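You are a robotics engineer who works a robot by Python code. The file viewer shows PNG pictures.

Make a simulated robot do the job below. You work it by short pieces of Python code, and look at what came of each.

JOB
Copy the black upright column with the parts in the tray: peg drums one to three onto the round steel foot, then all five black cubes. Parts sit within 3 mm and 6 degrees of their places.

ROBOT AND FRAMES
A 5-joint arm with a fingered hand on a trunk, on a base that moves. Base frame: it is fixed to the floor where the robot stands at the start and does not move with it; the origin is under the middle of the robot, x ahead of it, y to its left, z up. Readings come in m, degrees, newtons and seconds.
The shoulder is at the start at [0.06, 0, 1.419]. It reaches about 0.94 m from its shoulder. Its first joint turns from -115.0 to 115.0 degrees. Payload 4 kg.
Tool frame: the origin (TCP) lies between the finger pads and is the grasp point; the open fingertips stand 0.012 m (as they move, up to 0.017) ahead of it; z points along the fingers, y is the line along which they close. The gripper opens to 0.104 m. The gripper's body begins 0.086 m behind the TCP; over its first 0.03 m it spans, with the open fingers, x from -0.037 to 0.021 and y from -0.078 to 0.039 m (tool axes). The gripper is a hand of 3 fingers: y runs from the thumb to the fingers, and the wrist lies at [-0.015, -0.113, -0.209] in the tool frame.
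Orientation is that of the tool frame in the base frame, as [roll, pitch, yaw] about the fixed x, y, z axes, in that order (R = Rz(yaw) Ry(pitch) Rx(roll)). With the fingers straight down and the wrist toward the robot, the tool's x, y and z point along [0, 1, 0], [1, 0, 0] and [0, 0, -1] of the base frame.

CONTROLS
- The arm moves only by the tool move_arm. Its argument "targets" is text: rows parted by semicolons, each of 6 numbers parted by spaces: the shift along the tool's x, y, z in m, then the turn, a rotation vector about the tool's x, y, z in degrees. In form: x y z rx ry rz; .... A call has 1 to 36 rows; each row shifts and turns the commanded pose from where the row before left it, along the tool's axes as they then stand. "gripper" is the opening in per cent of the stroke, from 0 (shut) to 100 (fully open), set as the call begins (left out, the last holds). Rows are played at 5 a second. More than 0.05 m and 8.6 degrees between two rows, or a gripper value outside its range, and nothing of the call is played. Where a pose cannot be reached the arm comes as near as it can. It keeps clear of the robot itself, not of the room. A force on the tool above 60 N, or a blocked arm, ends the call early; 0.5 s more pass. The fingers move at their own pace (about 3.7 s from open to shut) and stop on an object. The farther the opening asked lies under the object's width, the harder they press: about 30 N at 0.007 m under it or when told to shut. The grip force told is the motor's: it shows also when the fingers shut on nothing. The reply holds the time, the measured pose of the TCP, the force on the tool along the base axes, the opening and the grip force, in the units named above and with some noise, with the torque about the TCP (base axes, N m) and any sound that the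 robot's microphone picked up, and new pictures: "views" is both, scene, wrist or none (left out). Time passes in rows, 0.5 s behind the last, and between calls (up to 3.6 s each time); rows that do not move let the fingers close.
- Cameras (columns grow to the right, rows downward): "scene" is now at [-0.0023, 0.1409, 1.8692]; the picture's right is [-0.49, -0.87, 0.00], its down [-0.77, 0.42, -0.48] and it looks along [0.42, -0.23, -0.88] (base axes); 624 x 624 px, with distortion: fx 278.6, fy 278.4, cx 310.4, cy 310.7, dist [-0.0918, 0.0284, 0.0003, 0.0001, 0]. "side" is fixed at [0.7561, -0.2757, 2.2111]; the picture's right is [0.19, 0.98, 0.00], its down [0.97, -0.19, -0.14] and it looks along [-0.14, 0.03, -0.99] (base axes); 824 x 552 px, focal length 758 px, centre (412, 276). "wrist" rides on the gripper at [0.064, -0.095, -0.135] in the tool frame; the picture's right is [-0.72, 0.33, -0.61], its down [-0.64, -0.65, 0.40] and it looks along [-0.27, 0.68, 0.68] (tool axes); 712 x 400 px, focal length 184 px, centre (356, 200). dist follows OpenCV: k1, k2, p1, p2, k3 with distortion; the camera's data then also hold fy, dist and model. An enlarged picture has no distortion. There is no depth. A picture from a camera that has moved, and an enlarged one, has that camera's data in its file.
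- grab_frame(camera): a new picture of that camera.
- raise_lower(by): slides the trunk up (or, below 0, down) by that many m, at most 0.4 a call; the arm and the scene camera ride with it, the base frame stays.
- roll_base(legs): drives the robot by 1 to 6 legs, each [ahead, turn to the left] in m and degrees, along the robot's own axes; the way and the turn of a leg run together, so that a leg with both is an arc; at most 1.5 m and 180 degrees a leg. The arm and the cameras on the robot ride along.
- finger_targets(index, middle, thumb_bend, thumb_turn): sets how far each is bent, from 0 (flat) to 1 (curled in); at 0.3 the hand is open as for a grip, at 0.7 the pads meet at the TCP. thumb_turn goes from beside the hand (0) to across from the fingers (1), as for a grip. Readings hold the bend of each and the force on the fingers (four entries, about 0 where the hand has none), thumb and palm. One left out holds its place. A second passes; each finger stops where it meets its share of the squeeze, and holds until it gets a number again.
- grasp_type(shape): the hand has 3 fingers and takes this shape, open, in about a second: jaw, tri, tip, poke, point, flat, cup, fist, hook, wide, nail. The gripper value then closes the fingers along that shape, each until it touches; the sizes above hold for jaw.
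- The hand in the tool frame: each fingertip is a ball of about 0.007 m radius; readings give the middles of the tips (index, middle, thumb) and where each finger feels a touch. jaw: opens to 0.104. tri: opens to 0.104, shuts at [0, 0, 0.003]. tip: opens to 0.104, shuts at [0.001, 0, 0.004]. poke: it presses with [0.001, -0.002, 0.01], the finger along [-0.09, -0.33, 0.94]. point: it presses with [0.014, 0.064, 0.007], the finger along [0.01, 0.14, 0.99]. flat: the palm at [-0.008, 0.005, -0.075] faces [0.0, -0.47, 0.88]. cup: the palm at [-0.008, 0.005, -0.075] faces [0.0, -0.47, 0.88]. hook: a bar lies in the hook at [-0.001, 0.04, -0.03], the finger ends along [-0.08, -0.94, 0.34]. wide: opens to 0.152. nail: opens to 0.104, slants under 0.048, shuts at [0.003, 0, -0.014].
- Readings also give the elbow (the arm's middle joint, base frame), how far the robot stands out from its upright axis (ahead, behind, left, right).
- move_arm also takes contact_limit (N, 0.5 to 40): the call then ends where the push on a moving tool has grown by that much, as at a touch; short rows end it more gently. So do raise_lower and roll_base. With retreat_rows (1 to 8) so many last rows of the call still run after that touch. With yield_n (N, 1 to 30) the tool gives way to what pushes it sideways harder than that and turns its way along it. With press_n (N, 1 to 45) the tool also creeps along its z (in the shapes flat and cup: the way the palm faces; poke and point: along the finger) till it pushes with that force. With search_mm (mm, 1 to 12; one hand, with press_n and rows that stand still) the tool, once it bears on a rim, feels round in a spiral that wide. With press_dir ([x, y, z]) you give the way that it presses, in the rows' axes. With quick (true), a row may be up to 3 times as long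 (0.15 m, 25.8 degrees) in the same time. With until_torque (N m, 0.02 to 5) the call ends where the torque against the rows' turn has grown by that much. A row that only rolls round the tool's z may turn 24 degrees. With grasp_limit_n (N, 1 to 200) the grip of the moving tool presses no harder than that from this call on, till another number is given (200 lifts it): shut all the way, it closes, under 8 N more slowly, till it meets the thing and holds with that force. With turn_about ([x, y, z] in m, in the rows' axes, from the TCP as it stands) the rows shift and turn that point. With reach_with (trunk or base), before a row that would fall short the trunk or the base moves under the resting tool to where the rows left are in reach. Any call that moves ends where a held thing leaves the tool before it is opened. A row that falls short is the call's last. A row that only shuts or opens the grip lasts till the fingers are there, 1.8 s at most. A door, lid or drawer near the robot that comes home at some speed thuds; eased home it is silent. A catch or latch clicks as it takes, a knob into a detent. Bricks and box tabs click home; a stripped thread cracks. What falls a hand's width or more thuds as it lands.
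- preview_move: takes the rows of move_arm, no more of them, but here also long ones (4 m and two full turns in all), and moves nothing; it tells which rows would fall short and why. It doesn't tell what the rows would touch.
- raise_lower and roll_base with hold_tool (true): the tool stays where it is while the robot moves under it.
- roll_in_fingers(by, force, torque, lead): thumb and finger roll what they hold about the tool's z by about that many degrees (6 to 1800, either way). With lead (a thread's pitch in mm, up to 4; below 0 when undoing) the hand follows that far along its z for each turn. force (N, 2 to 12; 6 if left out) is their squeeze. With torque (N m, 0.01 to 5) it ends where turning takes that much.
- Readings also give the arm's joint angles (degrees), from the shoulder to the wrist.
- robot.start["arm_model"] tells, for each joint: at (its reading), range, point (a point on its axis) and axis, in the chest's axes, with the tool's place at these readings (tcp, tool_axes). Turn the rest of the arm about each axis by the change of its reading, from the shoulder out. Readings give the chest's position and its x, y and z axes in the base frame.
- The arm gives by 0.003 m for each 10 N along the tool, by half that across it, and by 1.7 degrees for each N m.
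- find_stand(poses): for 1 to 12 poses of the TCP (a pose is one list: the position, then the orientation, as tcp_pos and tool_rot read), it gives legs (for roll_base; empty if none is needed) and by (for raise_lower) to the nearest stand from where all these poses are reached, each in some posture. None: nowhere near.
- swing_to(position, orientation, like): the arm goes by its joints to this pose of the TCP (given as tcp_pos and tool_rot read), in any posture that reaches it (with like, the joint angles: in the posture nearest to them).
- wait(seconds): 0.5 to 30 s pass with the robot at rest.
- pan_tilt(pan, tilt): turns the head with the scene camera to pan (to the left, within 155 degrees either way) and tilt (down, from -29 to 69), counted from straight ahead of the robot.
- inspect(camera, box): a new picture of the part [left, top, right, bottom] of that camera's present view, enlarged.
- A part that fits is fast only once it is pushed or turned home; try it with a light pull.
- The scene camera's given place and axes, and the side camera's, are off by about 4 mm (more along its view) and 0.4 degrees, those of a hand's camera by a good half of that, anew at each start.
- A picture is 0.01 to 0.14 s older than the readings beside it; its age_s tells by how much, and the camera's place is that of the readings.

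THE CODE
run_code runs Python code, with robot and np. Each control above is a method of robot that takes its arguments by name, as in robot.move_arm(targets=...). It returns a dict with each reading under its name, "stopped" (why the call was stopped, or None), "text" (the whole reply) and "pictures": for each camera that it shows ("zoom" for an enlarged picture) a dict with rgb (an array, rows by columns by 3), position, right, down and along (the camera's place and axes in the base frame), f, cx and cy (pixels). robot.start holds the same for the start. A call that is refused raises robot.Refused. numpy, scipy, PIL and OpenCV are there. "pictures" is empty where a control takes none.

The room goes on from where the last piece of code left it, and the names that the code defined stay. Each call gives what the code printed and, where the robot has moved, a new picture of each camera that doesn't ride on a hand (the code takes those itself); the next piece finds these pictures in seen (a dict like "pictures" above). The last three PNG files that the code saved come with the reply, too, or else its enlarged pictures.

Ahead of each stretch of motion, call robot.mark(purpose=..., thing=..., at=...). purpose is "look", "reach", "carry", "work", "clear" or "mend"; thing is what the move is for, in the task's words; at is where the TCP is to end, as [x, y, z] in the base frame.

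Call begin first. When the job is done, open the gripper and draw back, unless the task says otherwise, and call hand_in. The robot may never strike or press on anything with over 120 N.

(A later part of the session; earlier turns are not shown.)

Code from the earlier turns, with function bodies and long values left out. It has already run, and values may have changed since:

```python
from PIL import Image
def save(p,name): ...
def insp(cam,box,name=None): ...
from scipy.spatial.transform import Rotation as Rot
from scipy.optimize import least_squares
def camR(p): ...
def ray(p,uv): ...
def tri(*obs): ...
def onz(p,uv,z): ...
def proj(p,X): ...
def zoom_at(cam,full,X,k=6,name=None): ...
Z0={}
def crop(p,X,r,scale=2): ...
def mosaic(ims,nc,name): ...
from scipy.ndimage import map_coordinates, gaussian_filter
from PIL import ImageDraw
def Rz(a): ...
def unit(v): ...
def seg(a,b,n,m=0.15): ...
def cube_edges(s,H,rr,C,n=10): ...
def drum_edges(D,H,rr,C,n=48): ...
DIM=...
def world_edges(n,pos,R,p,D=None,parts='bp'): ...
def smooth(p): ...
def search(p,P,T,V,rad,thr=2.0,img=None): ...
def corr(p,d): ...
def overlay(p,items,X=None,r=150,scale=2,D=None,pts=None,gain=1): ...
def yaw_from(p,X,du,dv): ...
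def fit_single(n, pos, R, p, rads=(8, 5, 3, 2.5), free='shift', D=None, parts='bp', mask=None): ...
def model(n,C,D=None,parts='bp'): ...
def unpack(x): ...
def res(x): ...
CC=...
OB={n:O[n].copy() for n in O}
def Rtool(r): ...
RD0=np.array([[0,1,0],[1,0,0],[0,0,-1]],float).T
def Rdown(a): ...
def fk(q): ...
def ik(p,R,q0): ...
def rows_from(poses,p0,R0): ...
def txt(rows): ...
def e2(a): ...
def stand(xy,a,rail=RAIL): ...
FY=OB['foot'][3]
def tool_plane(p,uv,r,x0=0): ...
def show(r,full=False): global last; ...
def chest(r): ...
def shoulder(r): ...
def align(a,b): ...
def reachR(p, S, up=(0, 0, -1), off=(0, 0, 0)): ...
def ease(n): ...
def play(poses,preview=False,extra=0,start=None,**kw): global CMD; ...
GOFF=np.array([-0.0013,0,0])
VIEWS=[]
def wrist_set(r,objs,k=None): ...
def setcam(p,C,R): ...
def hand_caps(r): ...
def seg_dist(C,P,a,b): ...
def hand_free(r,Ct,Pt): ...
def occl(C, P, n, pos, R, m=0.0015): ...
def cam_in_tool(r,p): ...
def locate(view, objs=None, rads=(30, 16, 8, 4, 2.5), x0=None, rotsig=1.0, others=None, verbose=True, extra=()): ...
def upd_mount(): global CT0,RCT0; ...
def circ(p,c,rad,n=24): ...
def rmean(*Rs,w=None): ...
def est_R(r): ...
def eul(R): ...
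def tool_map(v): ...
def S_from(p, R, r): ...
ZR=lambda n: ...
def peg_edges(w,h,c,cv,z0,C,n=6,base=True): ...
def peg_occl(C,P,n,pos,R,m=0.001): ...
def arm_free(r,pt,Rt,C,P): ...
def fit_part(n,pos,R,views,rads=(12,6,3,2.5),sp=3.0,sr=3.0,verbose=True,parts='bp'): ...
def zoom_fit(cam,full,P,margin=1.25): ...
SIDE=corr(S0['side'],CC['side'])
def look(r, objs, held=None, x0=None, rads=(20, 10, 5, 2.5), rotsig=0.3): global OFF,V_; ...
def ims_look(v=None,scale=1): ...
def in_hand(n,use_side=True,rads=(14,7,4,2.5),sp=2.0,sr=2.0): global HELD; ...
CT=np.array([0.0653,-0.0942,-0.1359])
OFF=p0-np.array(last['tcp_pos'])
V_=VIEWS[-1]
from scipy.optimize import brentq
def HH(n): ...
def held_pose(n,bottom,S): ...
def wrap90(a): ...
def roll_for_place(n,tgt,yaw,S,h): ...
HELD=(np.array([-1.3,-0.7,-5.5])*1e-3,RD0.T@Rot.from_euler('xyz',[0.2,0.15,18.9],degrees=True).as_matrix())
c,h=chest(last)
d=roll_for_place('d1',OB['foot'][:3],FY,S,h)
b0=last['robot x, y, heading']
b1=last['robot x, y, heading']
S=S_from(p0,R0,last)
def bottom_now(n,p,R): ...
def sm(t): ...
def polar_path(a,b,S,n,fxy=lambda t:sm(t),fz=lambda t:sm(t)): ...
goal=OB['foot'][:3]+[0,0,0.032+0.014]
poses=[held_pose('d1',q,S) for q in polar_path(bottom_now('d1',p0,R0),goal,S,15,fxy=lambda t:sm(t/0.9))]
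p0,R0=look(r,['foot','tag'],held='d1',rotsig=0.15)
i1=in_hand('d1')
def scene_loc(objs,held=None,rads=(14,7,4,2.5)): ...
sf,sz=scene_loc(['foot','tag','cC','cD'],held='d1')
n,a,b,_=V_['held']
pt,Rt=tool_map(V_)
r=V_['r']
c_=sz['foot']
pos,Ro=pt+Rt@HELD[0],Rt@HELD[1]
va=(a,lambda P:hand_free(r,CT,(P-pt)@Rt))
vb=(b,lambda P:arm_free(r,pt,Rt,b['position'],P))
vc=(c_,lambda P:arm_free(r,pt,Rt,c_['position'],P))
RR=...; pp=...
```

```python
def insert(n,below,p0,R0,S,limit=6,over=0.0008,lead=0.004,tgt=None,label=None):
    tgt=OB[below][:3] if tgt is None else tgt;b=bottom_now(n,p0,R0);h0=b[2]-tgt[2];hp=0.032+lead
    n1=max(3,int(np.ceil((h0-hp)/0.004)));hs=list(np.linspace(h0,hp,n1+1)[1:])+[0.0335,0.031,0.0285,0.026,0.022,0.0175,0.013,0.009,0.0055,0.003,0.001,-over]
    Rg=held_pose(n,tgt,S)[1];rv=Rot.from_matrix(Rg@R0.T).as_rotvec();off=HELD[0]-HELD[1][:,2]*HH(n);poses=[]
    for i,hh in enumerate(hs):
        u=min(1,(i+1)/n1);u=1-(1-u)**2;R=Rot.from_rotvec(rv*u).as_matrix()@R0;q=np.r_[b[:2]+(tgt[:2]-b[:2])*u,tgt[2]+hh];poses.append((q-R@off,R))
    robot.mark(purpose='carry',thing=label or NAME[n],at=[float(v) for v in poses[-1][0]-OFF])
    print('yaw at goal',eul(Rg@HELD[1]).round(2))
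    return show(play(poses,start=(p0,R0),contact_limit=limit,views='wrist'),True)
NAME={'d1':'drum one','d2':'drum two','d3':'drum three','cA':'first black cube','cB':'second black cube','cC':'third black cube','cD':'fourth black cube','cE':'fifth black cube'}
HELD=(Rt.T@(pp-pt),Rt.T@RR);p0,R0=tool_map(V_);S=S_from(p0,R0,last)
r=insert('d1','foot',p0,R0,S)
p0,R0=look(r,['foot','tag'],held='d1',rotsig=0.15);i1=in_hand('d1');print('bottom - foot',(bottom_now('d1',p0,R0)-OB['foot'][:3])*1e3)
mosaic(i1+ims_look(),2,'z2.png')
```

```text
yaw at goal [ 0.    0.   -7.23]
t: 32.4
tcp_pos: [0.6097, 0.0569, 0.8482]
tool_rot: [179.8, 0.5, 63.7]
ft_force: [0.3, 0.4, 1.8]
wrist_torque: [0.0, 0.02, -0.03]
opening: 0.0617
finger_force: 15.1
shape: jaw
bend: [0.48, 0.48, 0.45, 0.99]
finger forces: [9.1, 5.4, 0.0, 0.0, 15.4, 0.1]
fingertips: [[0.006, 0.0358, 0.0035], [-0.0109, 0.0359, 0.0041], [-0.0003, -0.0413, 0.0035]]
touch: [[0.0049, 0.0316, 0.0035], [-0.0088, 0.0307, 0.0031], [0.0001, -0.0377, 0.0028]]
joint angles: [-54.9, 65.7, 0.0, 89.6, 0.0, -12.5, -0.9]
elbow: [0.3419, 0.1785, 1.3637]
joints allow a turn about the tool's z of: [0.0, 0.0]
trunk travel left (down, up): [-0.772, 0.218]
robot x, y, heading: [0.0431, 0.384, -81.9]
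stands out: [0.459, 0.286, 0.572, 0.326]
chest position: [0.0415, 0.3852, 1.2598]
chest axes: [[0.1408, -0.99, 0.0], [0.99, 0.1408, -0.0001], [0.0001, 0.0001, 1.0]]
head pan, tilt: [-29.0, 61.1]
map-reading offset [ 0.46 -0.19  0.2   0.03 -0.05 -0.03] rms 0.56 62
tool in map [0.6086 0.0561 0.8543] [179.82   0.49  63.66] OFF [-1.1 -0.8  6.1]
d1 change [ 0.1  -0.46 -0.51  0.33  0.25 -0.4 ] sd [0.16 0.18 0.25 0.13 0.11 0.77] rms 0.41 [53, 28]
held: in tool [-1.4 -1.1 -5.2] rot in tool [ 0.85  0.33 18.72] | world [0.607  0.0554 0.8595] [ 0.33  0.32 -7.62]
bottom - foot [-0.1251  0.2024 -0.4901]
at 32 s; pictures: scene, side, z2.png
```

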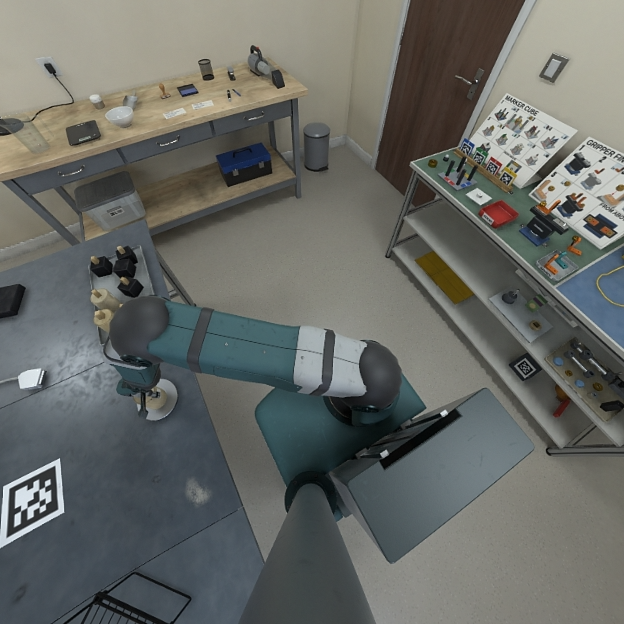

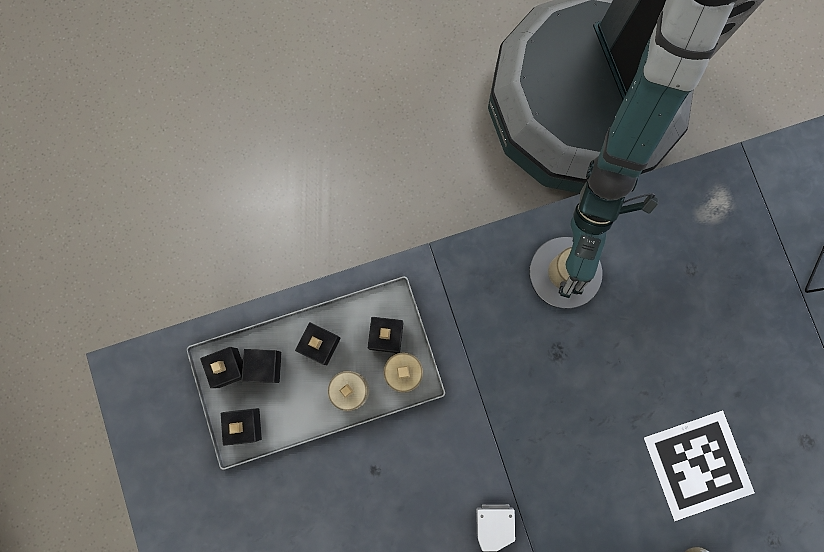

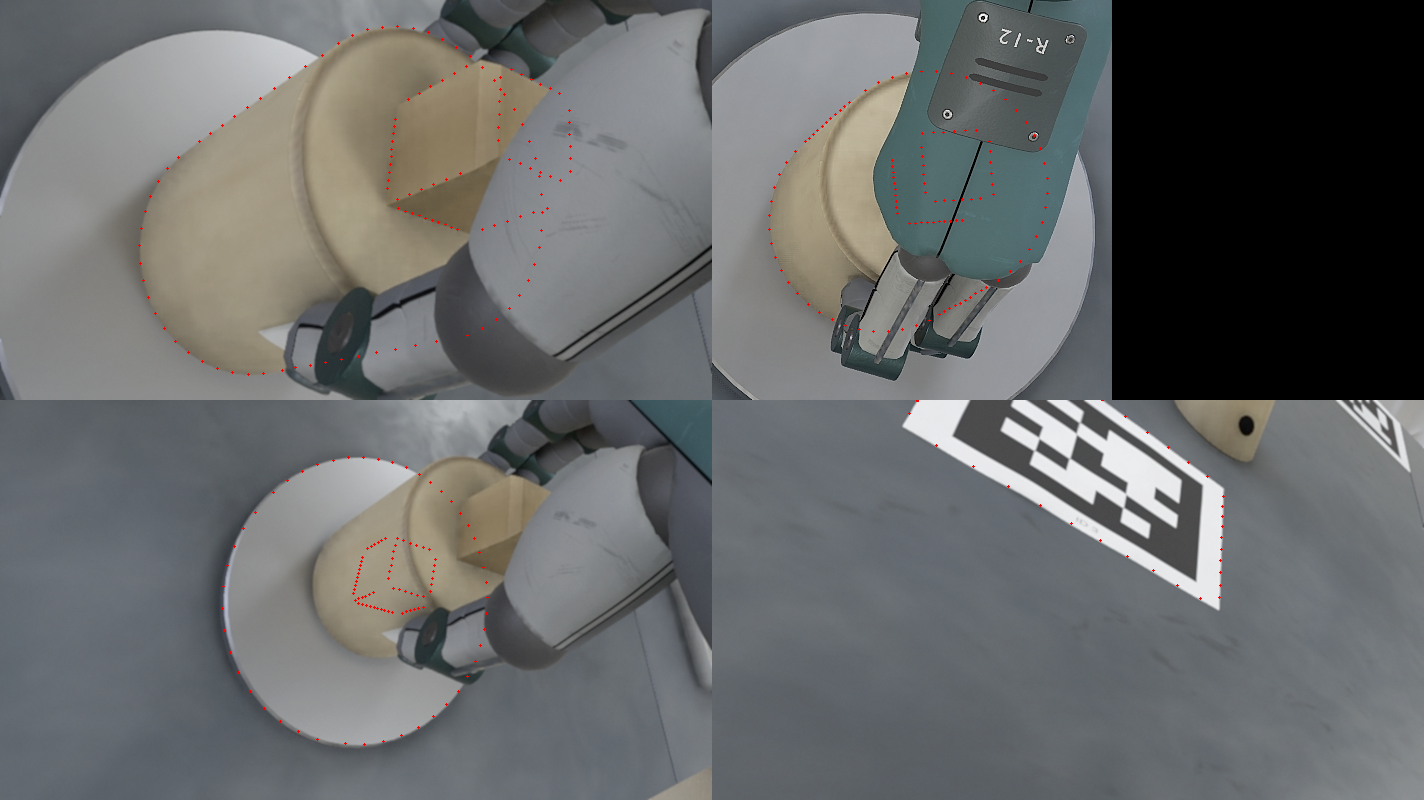

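```python
def stand_for_pick(n,az,S,h):
    f=lambda d:eul(reachR(OB[n][:3],S+d*e2(h),off=GOFF)[1])[2]-90-az
    d=brentq(f,-1.3,1.3);return d,OB[n][:2]-d*e2(h)
def blendR(poses,R0,k):
    # fade the start's lean out over the first k rows
    return poses
def release_to(n,p0,R0,S,vxy,zend,zclear,nrow,grip):
    a=p0+R0@GOFF;up0=R0.T@[0,0,1];poses=[(p0,R0)]*2;b=np.r_[vxy,zend];ts=np.arange(1,nrow+1)/nrow
    tz=0.65;fz=lambda t:sm(t/tz);tc=brentq(lambda t:a[2]+(zend-a[2])*fz(t)-zclear,0,1);fxy=lambda t:sm((t-tc)/(1-tc))
    for t,q in zip(ts,polar_path(a,b,S,nrow,fxy,fz)):
        up=unit(up0+(np.array([0,0,-1])-up0)*fz(t));poses.append(reachR(q,S,up=up,off=GOFF))
    robot.mark(purpose='clear',thing=NAME[n],at=[float(v) for v in poses[-1][0]-OFF])
    return show(play(poses,start=(p0,R0),gripper=grip,views='wrist'))
STACK=['foot','d1'];OB['d1']=np.r_[OB['foot'][:2],OB['foot'][2]+DIM['H'],-7.6]
GOFF=np.array([-0.0015,-0.0012,0])
S=S_from(p0,R0,last);c,h=chest(last);d,vxy=stand_for_pick('d2',-23,S,h);print(d,vxy)
r=release_to('d1',p0,R0,S,vxy,0.935,0.905,10,88)
def refit(n,wrist=True,rads=(8,4,2.5)):
    v=V_;r=v['r'];pt,Rt=tool_map(v);C,R=v['cam'];views=[];pos,Ro=OB[n][:3],Rz(OB[n][3])
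    def others(C,P):
        ok=np.ones(len(P),bool)
        for m in OB:
            if m not in (n,'tag'): ok&=~occl(C,P,m,OB[m][:3],Rz(OB[m][3]),0.0)
        return ok
    if wrist:
        g=setcam(v['full'],C,R);a=setcam(zoom_fit('wrist',g,world_edges(n,pos,Ro,g)[0],1.2),C,R);views.append((a,lambda P:hand_free(r,CT,(P-pt)@Rt)&others(C,P)))
    b=corr(zoom_at('side',SIDE,pos,6),CC['side']);views.append((b,lambda P:arm_free(r,pt,Rt,b['position'],P)&others(b['position'],P)))
    pp,RR=fit_part(n,pos,Ro,views,rads=rads,sp=[3,3,0.15],sr=[0.1,0.1,4]);print(n,'rel. foot',((pp-OB['foot'][:3])*1e3).round(2),eul(RR).round(2))
    return pp,RR,[overlay(p,[(n,pp,RR)],scale=1,gain=1.3) if p['cam']=='wrist' else overlay(p,[(n,pp,RR)],X=pp,r=200,scale=1,gain=1.3) for p,m in views]
p0,R0=look(r,['foot','tag'],rotsig=0.15);pp,RR,ia=refit('d1')
mosaic(ia,2,'z2.png')
```

```text
0.35855542138392676 [0.6847 0.0698]
{'t': 35.9, 'stopped': None, 'tcp_pos': [0.6872, 0.0717, 0.9297], 'tool_rot': [-179.8, -0.1, 67.1], 'ft_force': [-0.6, -0.4, 0.5], 'wrist_torque': [0.01, 0.03, -0.01], 'opening': 0.0944, 'finger_force': 0.1}
map-reading offset [-1.13 -0.43 -2.3   0.01 -0.02 -0.01] rms 0.41 75
tool in map [0.6851 0.0705 0.9335] [-179.78   -0.07   67.01] OFF [-2.1 -1.2  3.8]
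d1 change [ 0.02 -0.13  0.2   0.05 -0.01 -0.08] sd [0.03 0.05 0.08 0.04 0.04 0.29] rms 0.53 [93, 106]
d1 rel. foot [ 0.02 -0.13 84.13] [ 0.05 -0.   -7.68]
at 36 s; pictures: scene, side, z2.png
```

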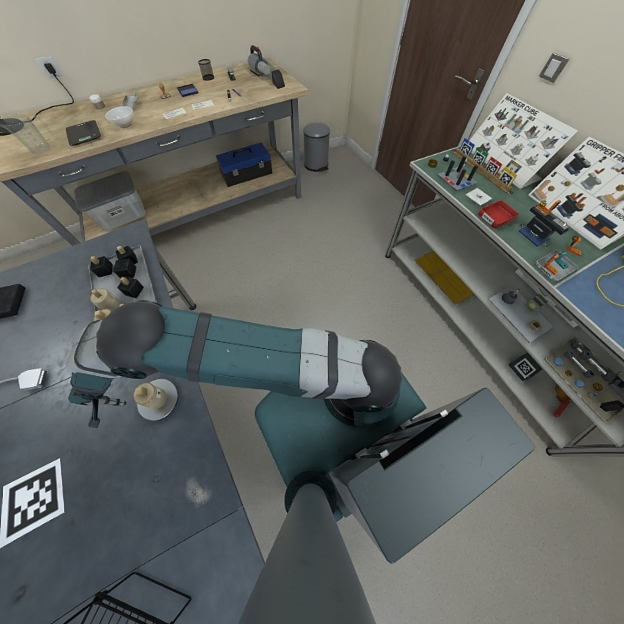

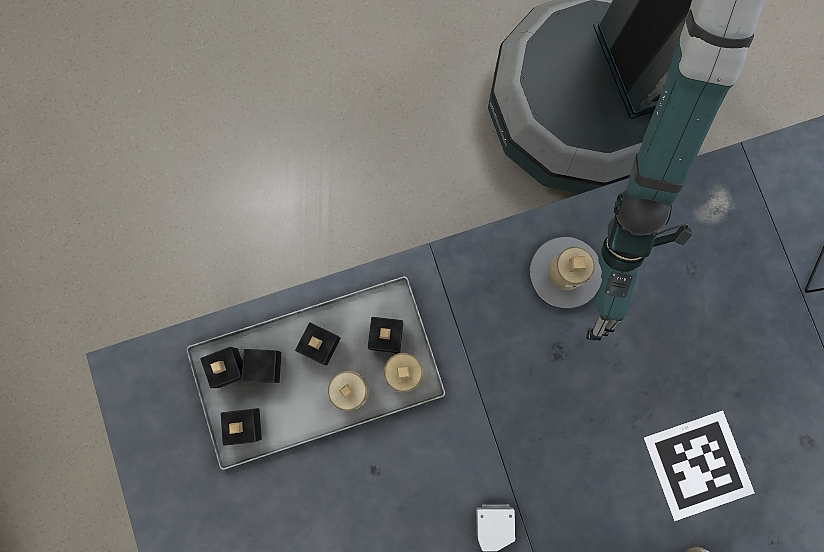

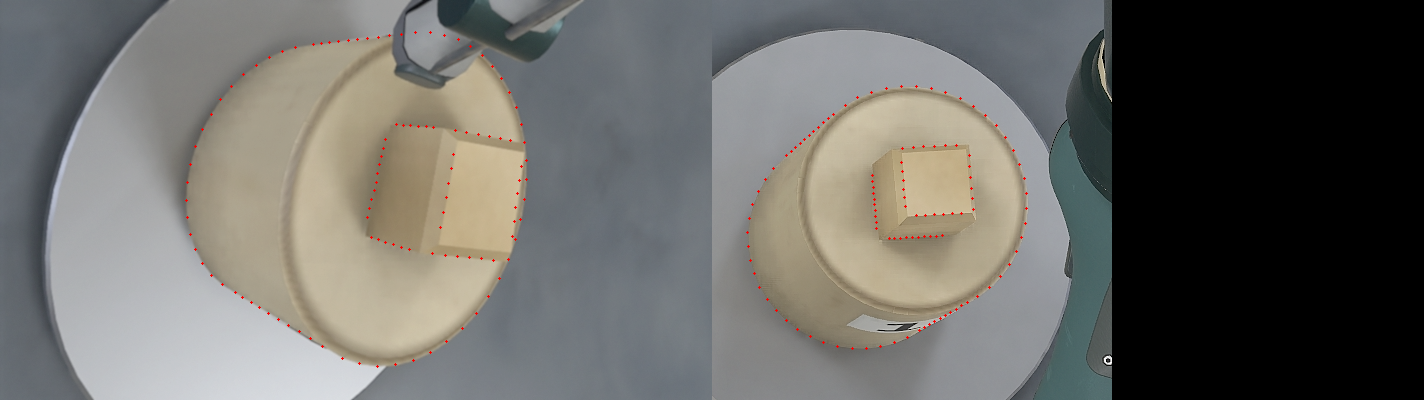

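```python
OB['d1']=np.r_[pp,eul(RR)[2]]
def roll(d,turn=0.0):
    b0=last['robot x, y, heading'];c,h=chest(last);r=show(robot.roll_base(legs=[[float(d),float(turn)]]));b1=r['robot x, y, heading']
    print('asked %.4f rolled %.4f side %.4f'%(d,(np.array(b1[:2])-b0[:2])@e2(h),(np.array(b1[:2])-b0[:2])@e2(h+90)),b1);assert r['stopped'] is None,r['text'];return r
def descend(n,p0,R0,S,depth=0.007,nrow=8,grip=None):
    goal=OB[n][:3]-[0,0,depth];a=p0+R0@GOFF
    poses=[reachR(q,S,off=GOFF) for q in polar_path(a,goal,S,nrow,fxy=lambda t:sm(t/0.5))]
    robot.mark(purpose='reach',thing=NAME[n],at=[float(v) for v in poses[-1][0]-OFF])
    kw={} if grip is None else dict(gripper=grip)
    return show(play(poses,start=(p0,R0),views='wrist',**kw))
def close(n,p0,R0,F=15):
    global HELD
    HELD=(R0.T@(OB[n][:3]-p0),R0.T@Rz(OB[n][3]));print('part in tool',(HELD[0]*1e3).round(1),eul(RD0@HELD[1]).round(2))
    assert np.linalg.norm((HELD[0]-GOFF)[:2])<0.002 and np.linalg.norm(last['ft_force'])<2.5
    r=show(robot.move_arm(targets=ZR(1),gripper=0,grasp_limit_n=F,views='wrist'));print(r['finger forces'],r['fingertips'],r.get('touch'));return r
p0,R0=tool_map(V_);S=S_from(p0,R0,last);c,h=chest(last);d,vxy=stand_for_pick('d2',-23,S,h)
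robot.mark(purpose='reach',thing='drum two',at=[float(v) for v in OB['d2'][:3]-OFF-[0,0,0.007]])
r=roll(d)
p0,R0=look(r,['d2','cA','cB'],rotsig=0.2);S=S_from(p0,R0,last);ia=ims_look()
r=descend('d2',p0,R0,S)
p0,R0=look(r,['d2','cA','cB'],rotsig=0.2,rads=(10,5,2.5));ib=ims_look()
mosaic(ia+ib,2,'z2.png')
r=close('d2',p0,R0)
```

```text
{'t': 38.5, 'stopped': None, 'tcp_pos': [0.7339, -0.2795, 0.9287], 'tool_rot': [-179.9, 0.0, 66.8], 'ft_force': [0.2, -0.3, -0.3], 'wrist_torque': [-0.03, 0.01, -0.01], 'opening': 0.0943, 'finger_force': 0.1}
asked 0.3564 rolled 0.3514 side -0.0012 [0.0914, 0.0359, -82.1]
map-reading offset [-0.17  1.8   1.33  0.02  0.04 -0.04] rms 0.45 322
tool in map [ 0.7314 -0.2789  0.9337] [-179.87   -0.01   66.75] OFF [-2.5  0.6  5. ]
{'t': 40.5, 'stopped': None, 'tcp_pos': [0.7399, -0.2843, 0.8415], 'tool_rot': [-179.9, 0.1, 66.8], 'ft_force': [-0.4, 0.3, 0.4], 'wrist_torque': [-0.02, -0.03, -0.01], 'opening': 0.0943, 'finger_force': 0.1}
map-reading offset [-0.25  1.12 -0.22  0.02  0.03 -0.03] rms 0.44 257
tool in map [ 0.7371 -0.2825  0.8462] [-179.82    0.07   66.67] OFF [-2.8  1.8  4.7]
part in tool [-3.2 -0.7 -6.3] [-0.   -0.2  21.49]
{'t': 42.9, 'stopped': None, 'tcp_pos': [0.7399, -0.2845, 0.8413], 'tool_rot': [-179.9, 0.1, 66.7], 'ft_force': [1.2, -0.8, 0.7], 'wrist_torque': [0.01, 0.02, 0.02], 'opening': 0.0648, 'finger_force': 14.8}
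[8.6, 4.6, 0.1, 0.1, 13.3, 0.1] [[0.0061, 0.0358, 0.0038], [-0.011, 0.0372, 0.0041], [0.0006, -0.0415, 0.0027]] [[0.0051, 0.0319, 0.0045], [-0.0105, 0.0319, 0.0048], [-0.0003, -0.0362, 0.0025]]
at 43 s; pictures: scene, side, z2.png
```

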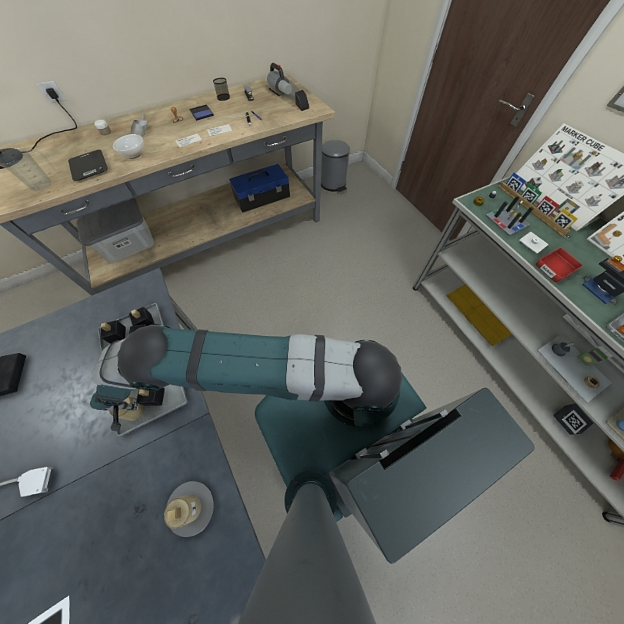

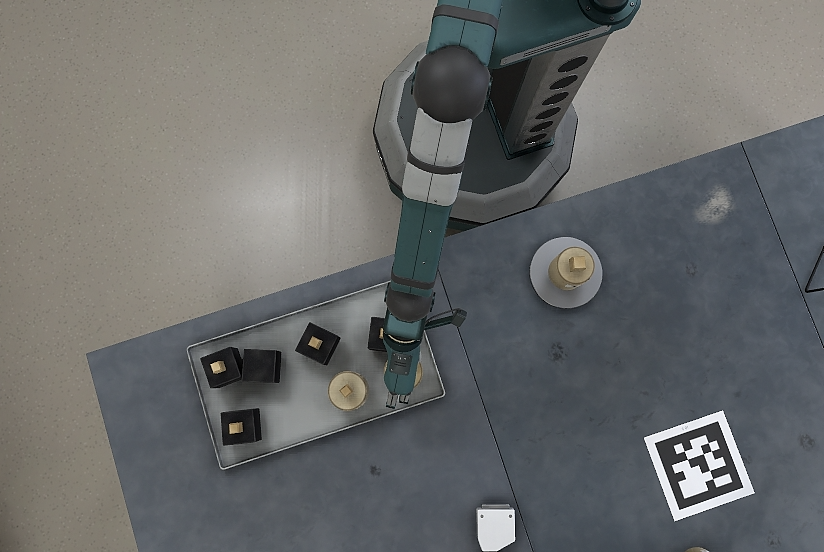

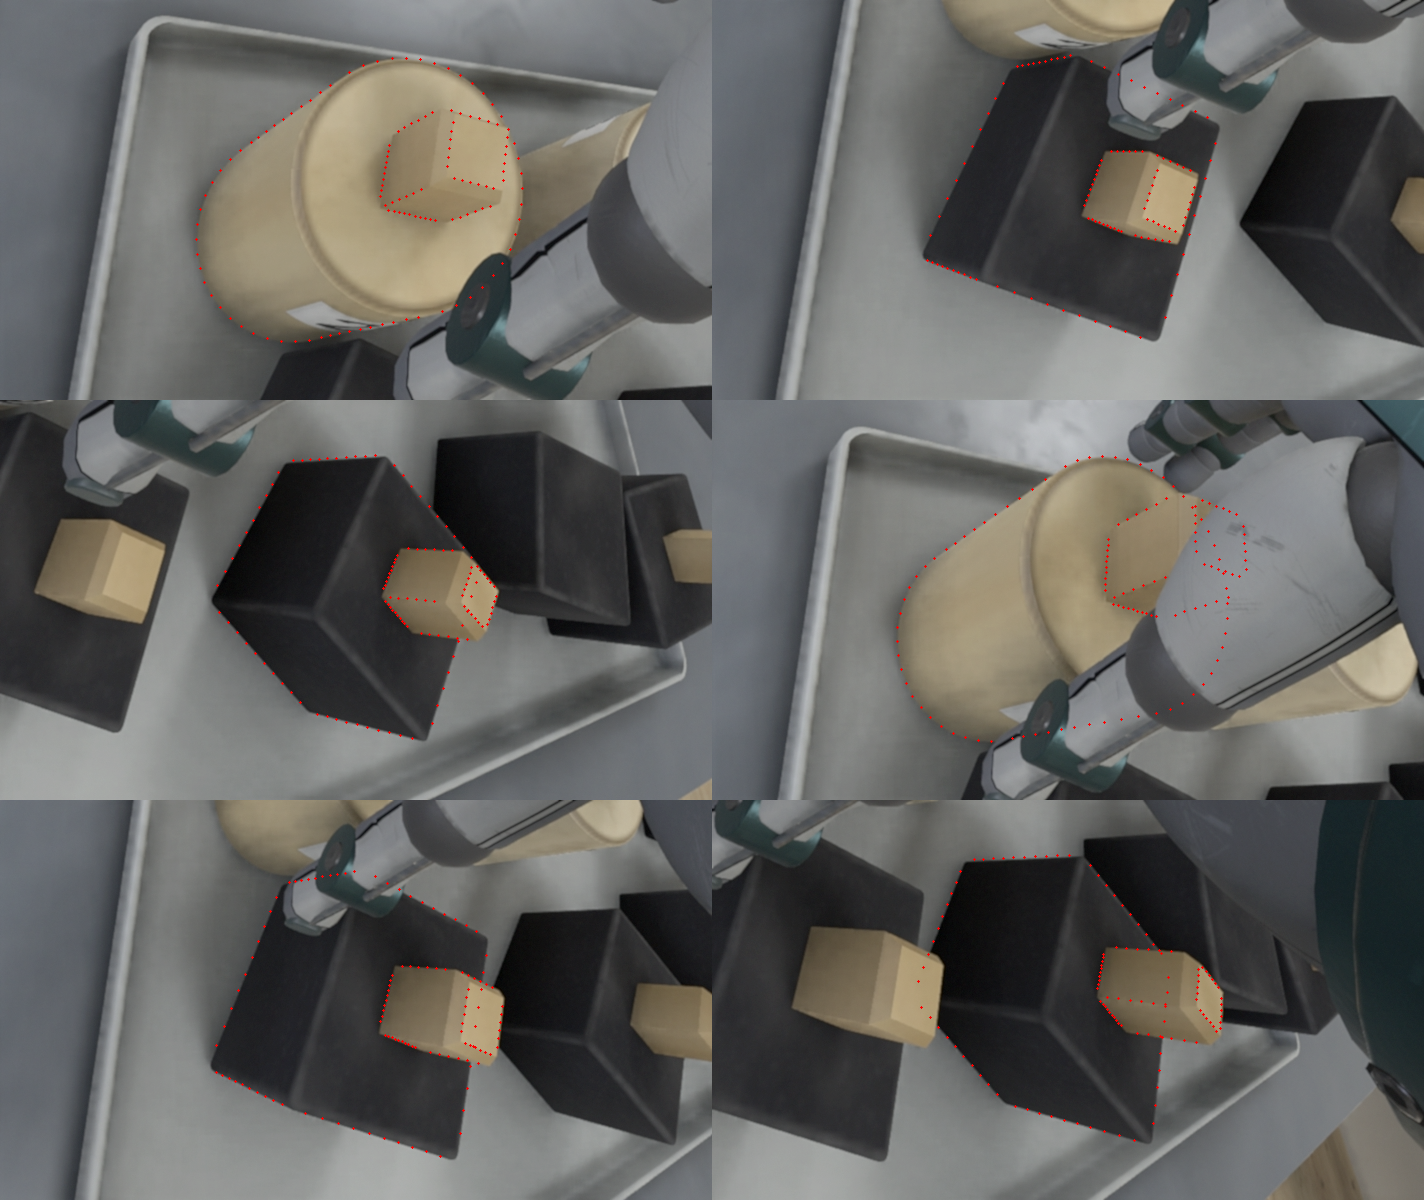

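```python
def lift(n,p0,R0,S,nrow,zclear,yaw,gap=0.02,frac=1.0,drift=(0,0),tz=0.8):
    below=STACK[-1];c,h=chest(last);tgt=OB[below][:3]+[0,0,0.032+gap];d=roll_for_place(n,tgt,yaw,S,h);b=tgt-np.r_[d*e2(h),0];a=bottom_now(n,p0,R0)
    if frac!=1.0:
        b=np.r_[polar_path(a,b,S,1,fxy=lambda t:frac)[0][:2],b[2]]
    fz=lambda t:sm(t/tz);tc=brentq(lambda t:a[2]+(b[2]-a[2])*fz(t)-zclear,0,1);fxy=lambda t:sm((t-tc)/(1-tc))
    path=polar_path(a,b,S,nrow,fxy,fz);path=[q+np.r_[drift,0]*sm((q[2]-a[2])/0.03)*(1-fxy((i+1)/nrow)) for i,q in enumerate(path)]
    poses=[held_pose(n,q,S) for q in path];print('planned roll',d,'via',b)
    robot.mark(purpose='carry',thing=NAME[n],at=[float(v) for v in held_pose(n,OB[below][:3],S+d*e2(h))[0]-OFF])
    return show(play(poses,start=(p0,R0),views='wrist'))
S=S_from(p0,R0,last)
r=lift('d2',p0,R0,S,14,0.893,FY,drift=(0.002,0))
p0,R0=look(r,['cA','cB'],held='d2',rotsig=0.2);i1=in_hand('d2');mosaic(i1+ims_look(),2,'z2.png')
```

```text
planned roll -0.3905994932888595 via [ 0.66   -0.3314  0.9122]
{'t': 46.1, 'stopped': None, 'tcp_pos': [0.6642, -0.331, 0.9833], 'tool_rot': [-179.9, 0.0, 59.9], 'ft_force': [-0.8, -0.6, -2.0], 'wrist_torque': [0.0, 0.01, 0.04], 'opening': 0.0644, 'finger_force': 15.0}
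map-reading offset [-0.32 -0.04  1.01 -0.04 -0.02 -0.02] rms 0.38 122
tool in map [ 0.661  -0.3294  0.9891] [-179.91   -0.04   59.89] OFF [-3.2  1.6  5.8]
d2 change [ 0.03 -0.41 -0.55  0.93  0.17  0.23] sd [0.27 0.37 0.45 0.23 0.16 1.17] rms 0.45 [44, 16]
held: in tool [-3.6 -0.5 -5.8] rot in tool [ 0.89  0.11 21.72] | world [ 0.6588 -0.3322  0.9949] [ 0.96  0.18 -8.39]
at 46 s; pictures: scene, side, z2.png
```

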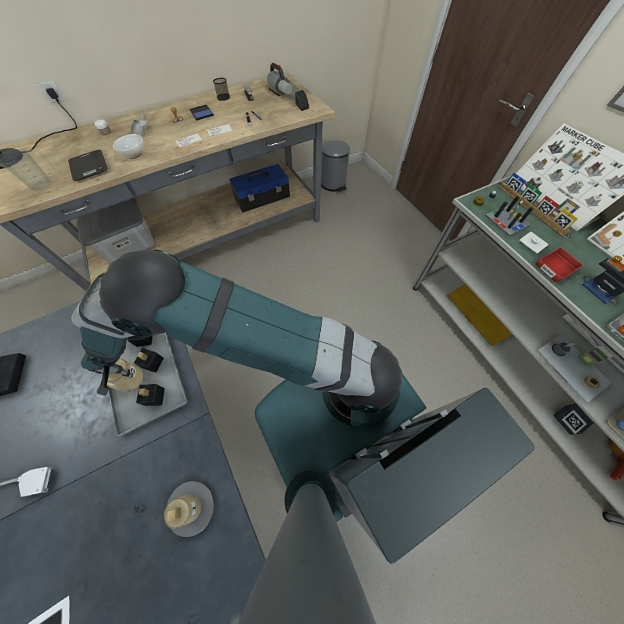

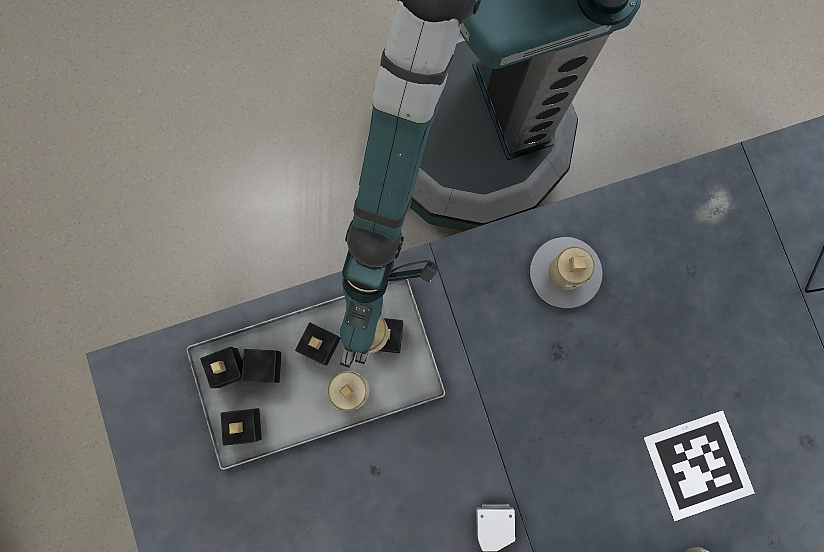

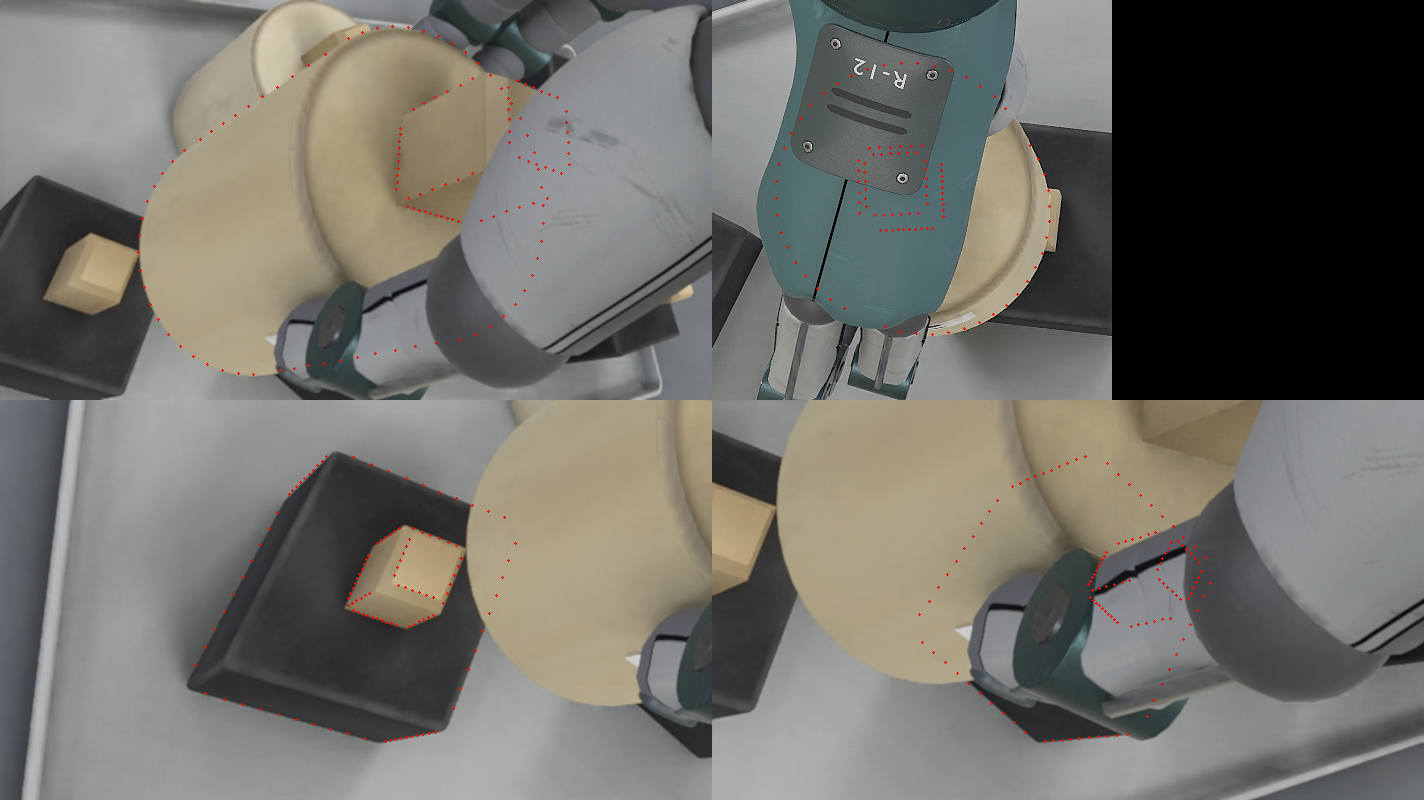

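```python
def debias(n,b=(0.33,0.25)):
    global HELD
    bot=HELD[0]-HELD[1][:,2]*HH(n);R=RD0.T@Rot.from_euler('xyz',eul(RD0@HELD[1])-[b[0],b[1],0],degrees=True).as_matrix();HELD=(bot+R[:,2]*HH(n),R)
debias('d2');S=S_from(p0,R0,last);c,h=chest(last);d=roll_for_place('d2',OB['d1'][:3],-8.0,S,h)
r=roll(d-0.004);OFF=np.array([-1.6,-0.8,5.5])*1e-3
def hover_check(n,objs,scene_objs=None,rotsig=0.15):
    global HELD
    p0,R0=look(last,objs,held=n,rotsig=rotsig);i1=in_hand(n);below=STACK[-1];print('bottom - top',((bottom_now(n,p0,R0)-OB[below][:3])*1e3).round(2));ims=i1+ims_look()
    if scene_objs:
        sf,sz=scene_loc(scene_objs,held=n);_,a,b,_=V_['held'];r=V_['r'];pos,Ro=p0+R0@HELD[0],R0@HELD[1]
        c_=setcam(zoom_at('scene',sf,pos-[0,0,0.07],6),sf['position'],camR(sf))
        va=(a,lambda P:hand_free(r,CT,(P-p0)@R0));vb=(b,lambda P:arm_free(r,p0,R0,b['position'],P));vc=(c_,lambda P:arm_free(r,p0,R0,c_['position'],P))
        for vs in ([vb,vc],[va,vb,vc]):
            pp,RR=fit_part(n,pos,Ro,vs,rads=(5,3,2.5));print(((pp-RR[:,2]*HH(n)-OB[below][:3])*1e3).round(2),eul(RR).round(2))
        HELD=(R0.T@(pp-p0),R0.T@RR)
        ims.append(overlay(c_,[(n,pp,RR),(below,OB[below][:3],Rz(OB[below][3]))],X=pos-[0,0,0.07],r=200,scale=1,gain=1.3))
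    mosaic(ims,2,'z2.png');return p0,R0
p0,R0=hover_check('d2',['d1','foot','tag'],['d1','foot','tag','cD'])
S=S_from(p0,R0,last);print(eul(held_pose('d2',OB['d1'][:3],S)[1]@HELD[1]))
```

```text
{'t': 48.6, 'stopped': None, 'tcp_pos': [0.609, 0.0624, 0.9824], 'tool_rot': [-179.9, 0.0, 59.9], 'ft_force': [0.0, -0.5, -1.6], 'wrist_torque': [0.03, 0.01, 0.0], 'opening': 0.065, 'finger_force': 14.6}
asked -0.4027 rolled -0.3955 side -0.0015 [0.036, 0.4277, -82.0]
map-reading offset [ 0.79  0.49 -0.44  0.03 -0.03  0.01] rms 0.50 115
tool in map [0.6083 0.0622 0.9874] [-179.85   -0.07   59.95] OFF [-0.7 -0.2  5. ]
d2 change [-0.53  0.35  1.77 -0.24 -0.02  0.9 ] sd [0.15 0.21 0.22 0.16 0.12 1.15] rms 0.51 [39, 29]
held: in tool [-3.2 -1.6 -7.5] rot in tool [ 0.32 -0.19 22.63] | world [0.6053 0.0602 0.995 ] [ 0.44 -0.08 -7.43]
bottom - top [-1.3   5.2  50.85]
scene [ 2.11 -0.16  0.05  0.03 -0.21 -0.01] rms 0.30 [66, 37, 40, 37]
d2 change [ 0.39 -0.71 -0.85  0.6   0.63  0.07] sd [0.31 0.53 0.27 0.44 0.27 2.  ] rms 0.52 [29, 40]
[-1.83  5.36 50.02] [ 0.95  0.62 -7.35]
d2 change [-0.12  0.02 -0.47 -0.01 -0.04 -3.57] sd [0.13 0.18 0.22 0.14 0.11 0.71] rms 0.50 [37, 30, 40]
[-1.32  5.19 50.38] [  0.44  -0.12 -10.99]
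[  0.      -0.     -10.6278]
at 49 s; pictures: scene, side, z2.png
```

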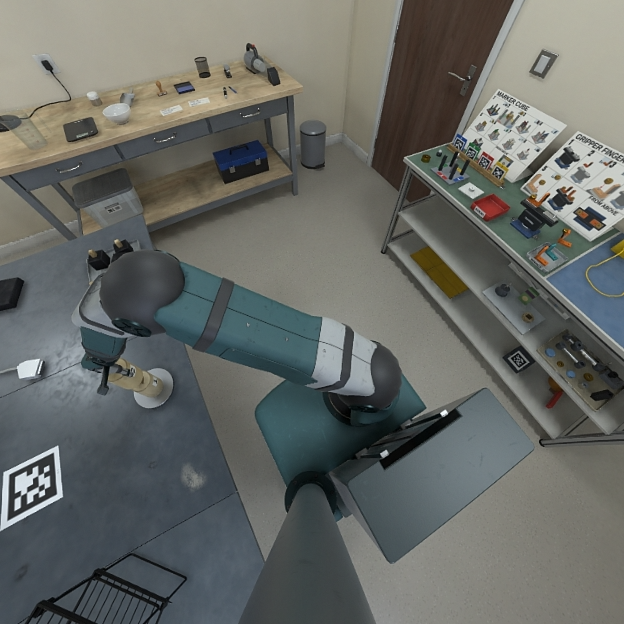

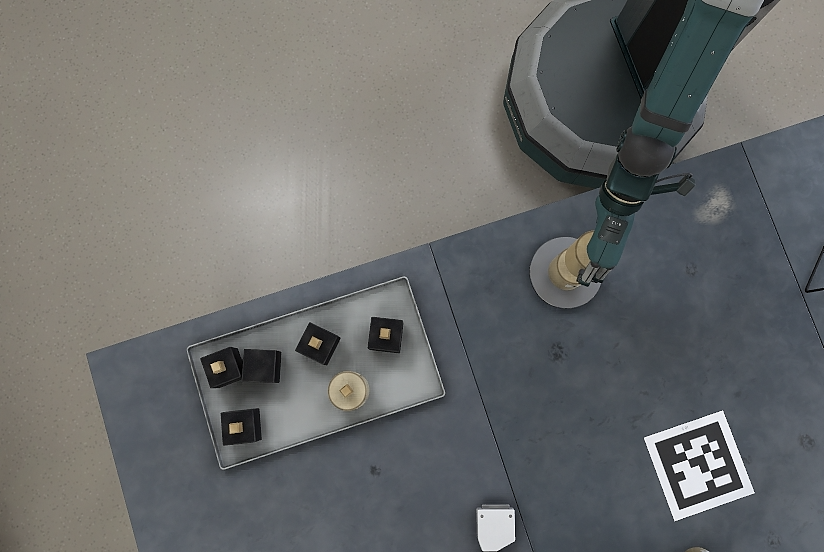

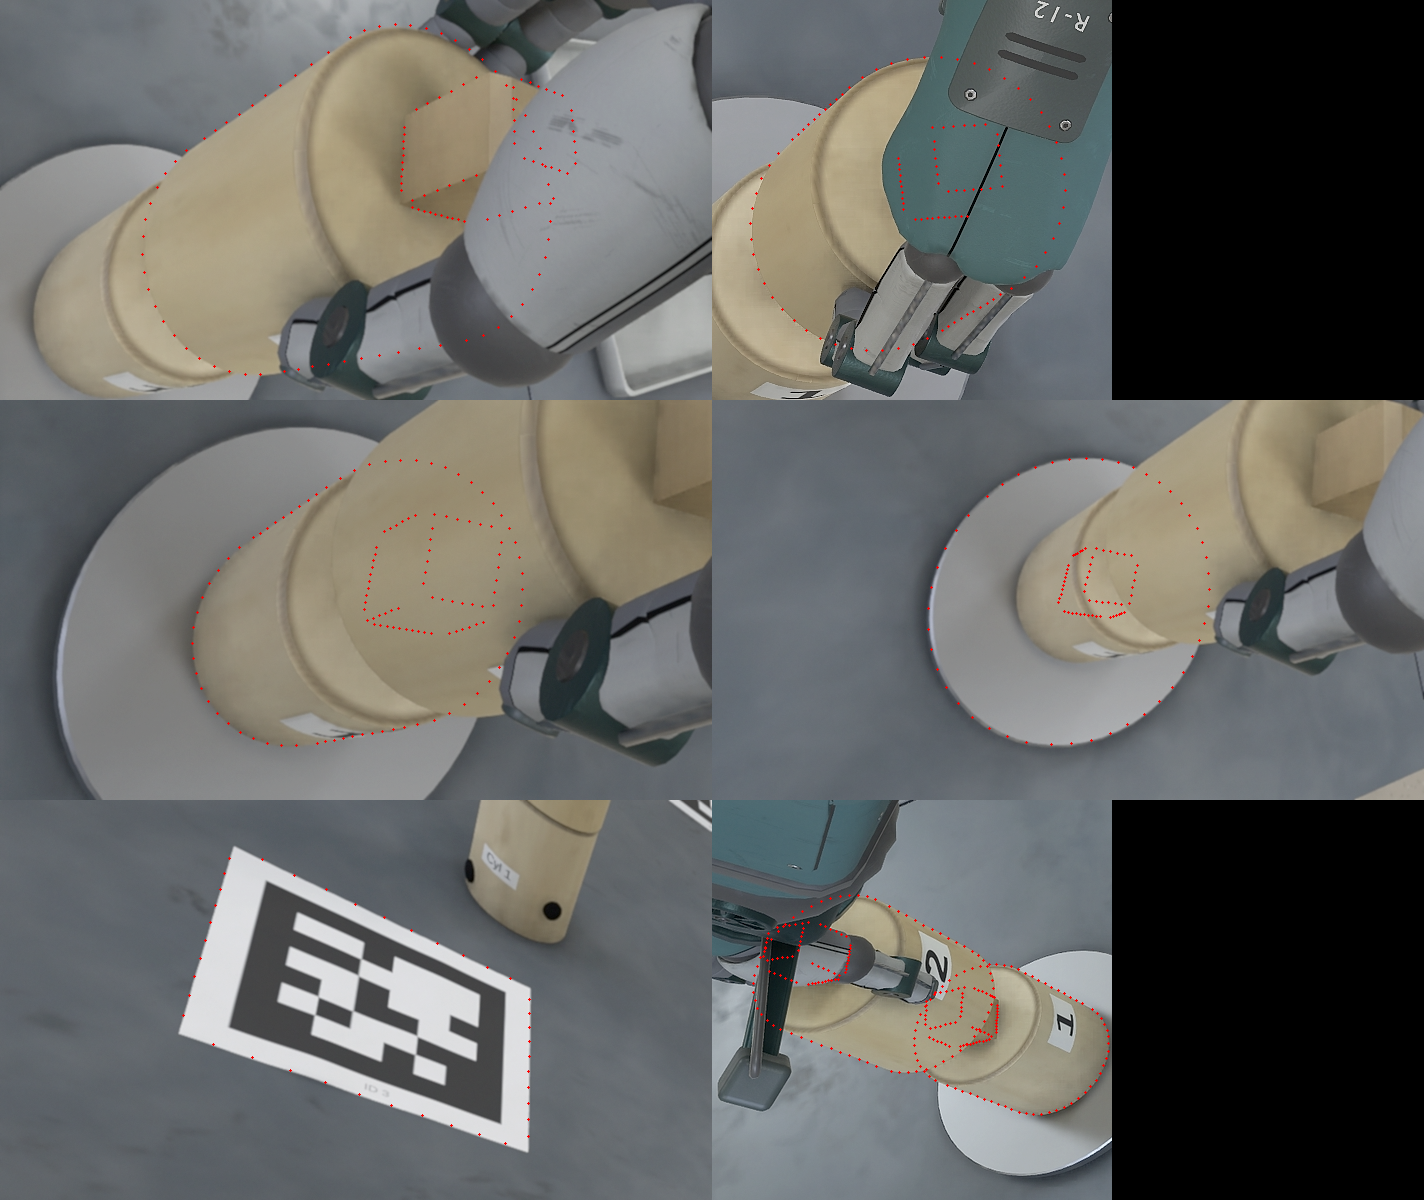

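```python
def crop_uv(p,uv,r=25,s=8):
    o=(int(uv[0]-r),int(uv[1]-r));return Image.fromarray(p['rgb']).crop((o[0],o[1],o[0]+2*r,o[1]+2*r)).resize((2*r*s,)*2,Image.BICUBIC),o
def on_drum(p,uv,pos,R):
    o,d=ray(p,uv);o=R.T@(o-pos);d=R.T@d;a=d[:2]@d[:2];b=o[:2]@d[:2];cc=o[:2]@o[:2]-(DIM['D']/2)**2;t=(-b-np.sqrt(b*b-a*cc))/a;X=o+t*d;return np.degrees(np.arctan2(X[1],X[0])),X[2]
def unwrap(p,pos,R,a0=135,a1=225):
    A,Z=np.meshgrid(np.radians(np.arange(a0,a1,0.1)),-np.arange(0,0.05,0.0002));X=np.stack([np.cos(A)*DIM['D']/2,np.sin(A)*DIM['D']/2,Z],-1).reshape(-1,3)@R.T+pos
    uv=proj(p,X)-0.5;im=np.stack([map_coordinates(np.asarray(p['rgb'],float)[...,c],[uv[:,1],uv[:,0]],order=1) for c in range(3)],-1).reshape(A.shape+(3,));im=Image.fromarray(im.astype(np.uint8));d=ImageDraw.Draw(im)
    for a in range(a0,a1,5): d.line([((a-a0)*10,0),((a-a0)*10,12)],fill=(255,0,0));d.text(((a-a0)*10+2,12),str(a),fill=(255,0,0))
    return im
vpre=VIEWS[-3];vl=VIEWS[-2]
Rh=RD0.T@Rot.from_euler('xyz',[0.45,0,21.6],degrees=True).as_matrix();bot=R0.T@(OB['d1'][:3]+np.array([-1.4,5.25,50.2])*1e-3-p0);HELD=(bot+Rh[:,2]*DIM['H'],Rh);print(HELD[0])
sf,sz=scene_loc(['d1','foot','tag','cD'],held='d2');pos,Ro=p0+R0@HELD[0],R0@HELD[1];c_=setcam(zoom_at('scene',sf,pos-[0,0,0.09],6),sf['position'],camR(sf))
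ims=[unwrap(setcam(vpre['z']['d2'],*vpre['cam']),OB['d2'][:3],Rz(OB['d2'][3])),unwrap(V_['held'][1],pos,Ro),unwrap(corr(Z0['d2']['scene'],CC['scene']),OB['d2'][:3],Rz(OB['d2'][3])),unwrap(c_,pos,Ro),unwrap(c_,OB['d1'][:3],Rz(OB['d1'][3]))]
mosaic(ims,1,'z1.png');print(eul(held_pose('d2',OB['d1'][:3],S)[1]@HELD[1]))
```

```text
[-0.0033 -0.0014 -0.0069]
scene [ 2.13 -0.17  0.09  0.03 -0.21 -0.01] rms 0.30 [65, 36, 40, 37]
[ 0.      0.     -8.0467]
at 49 s; pictures: z1.png
```

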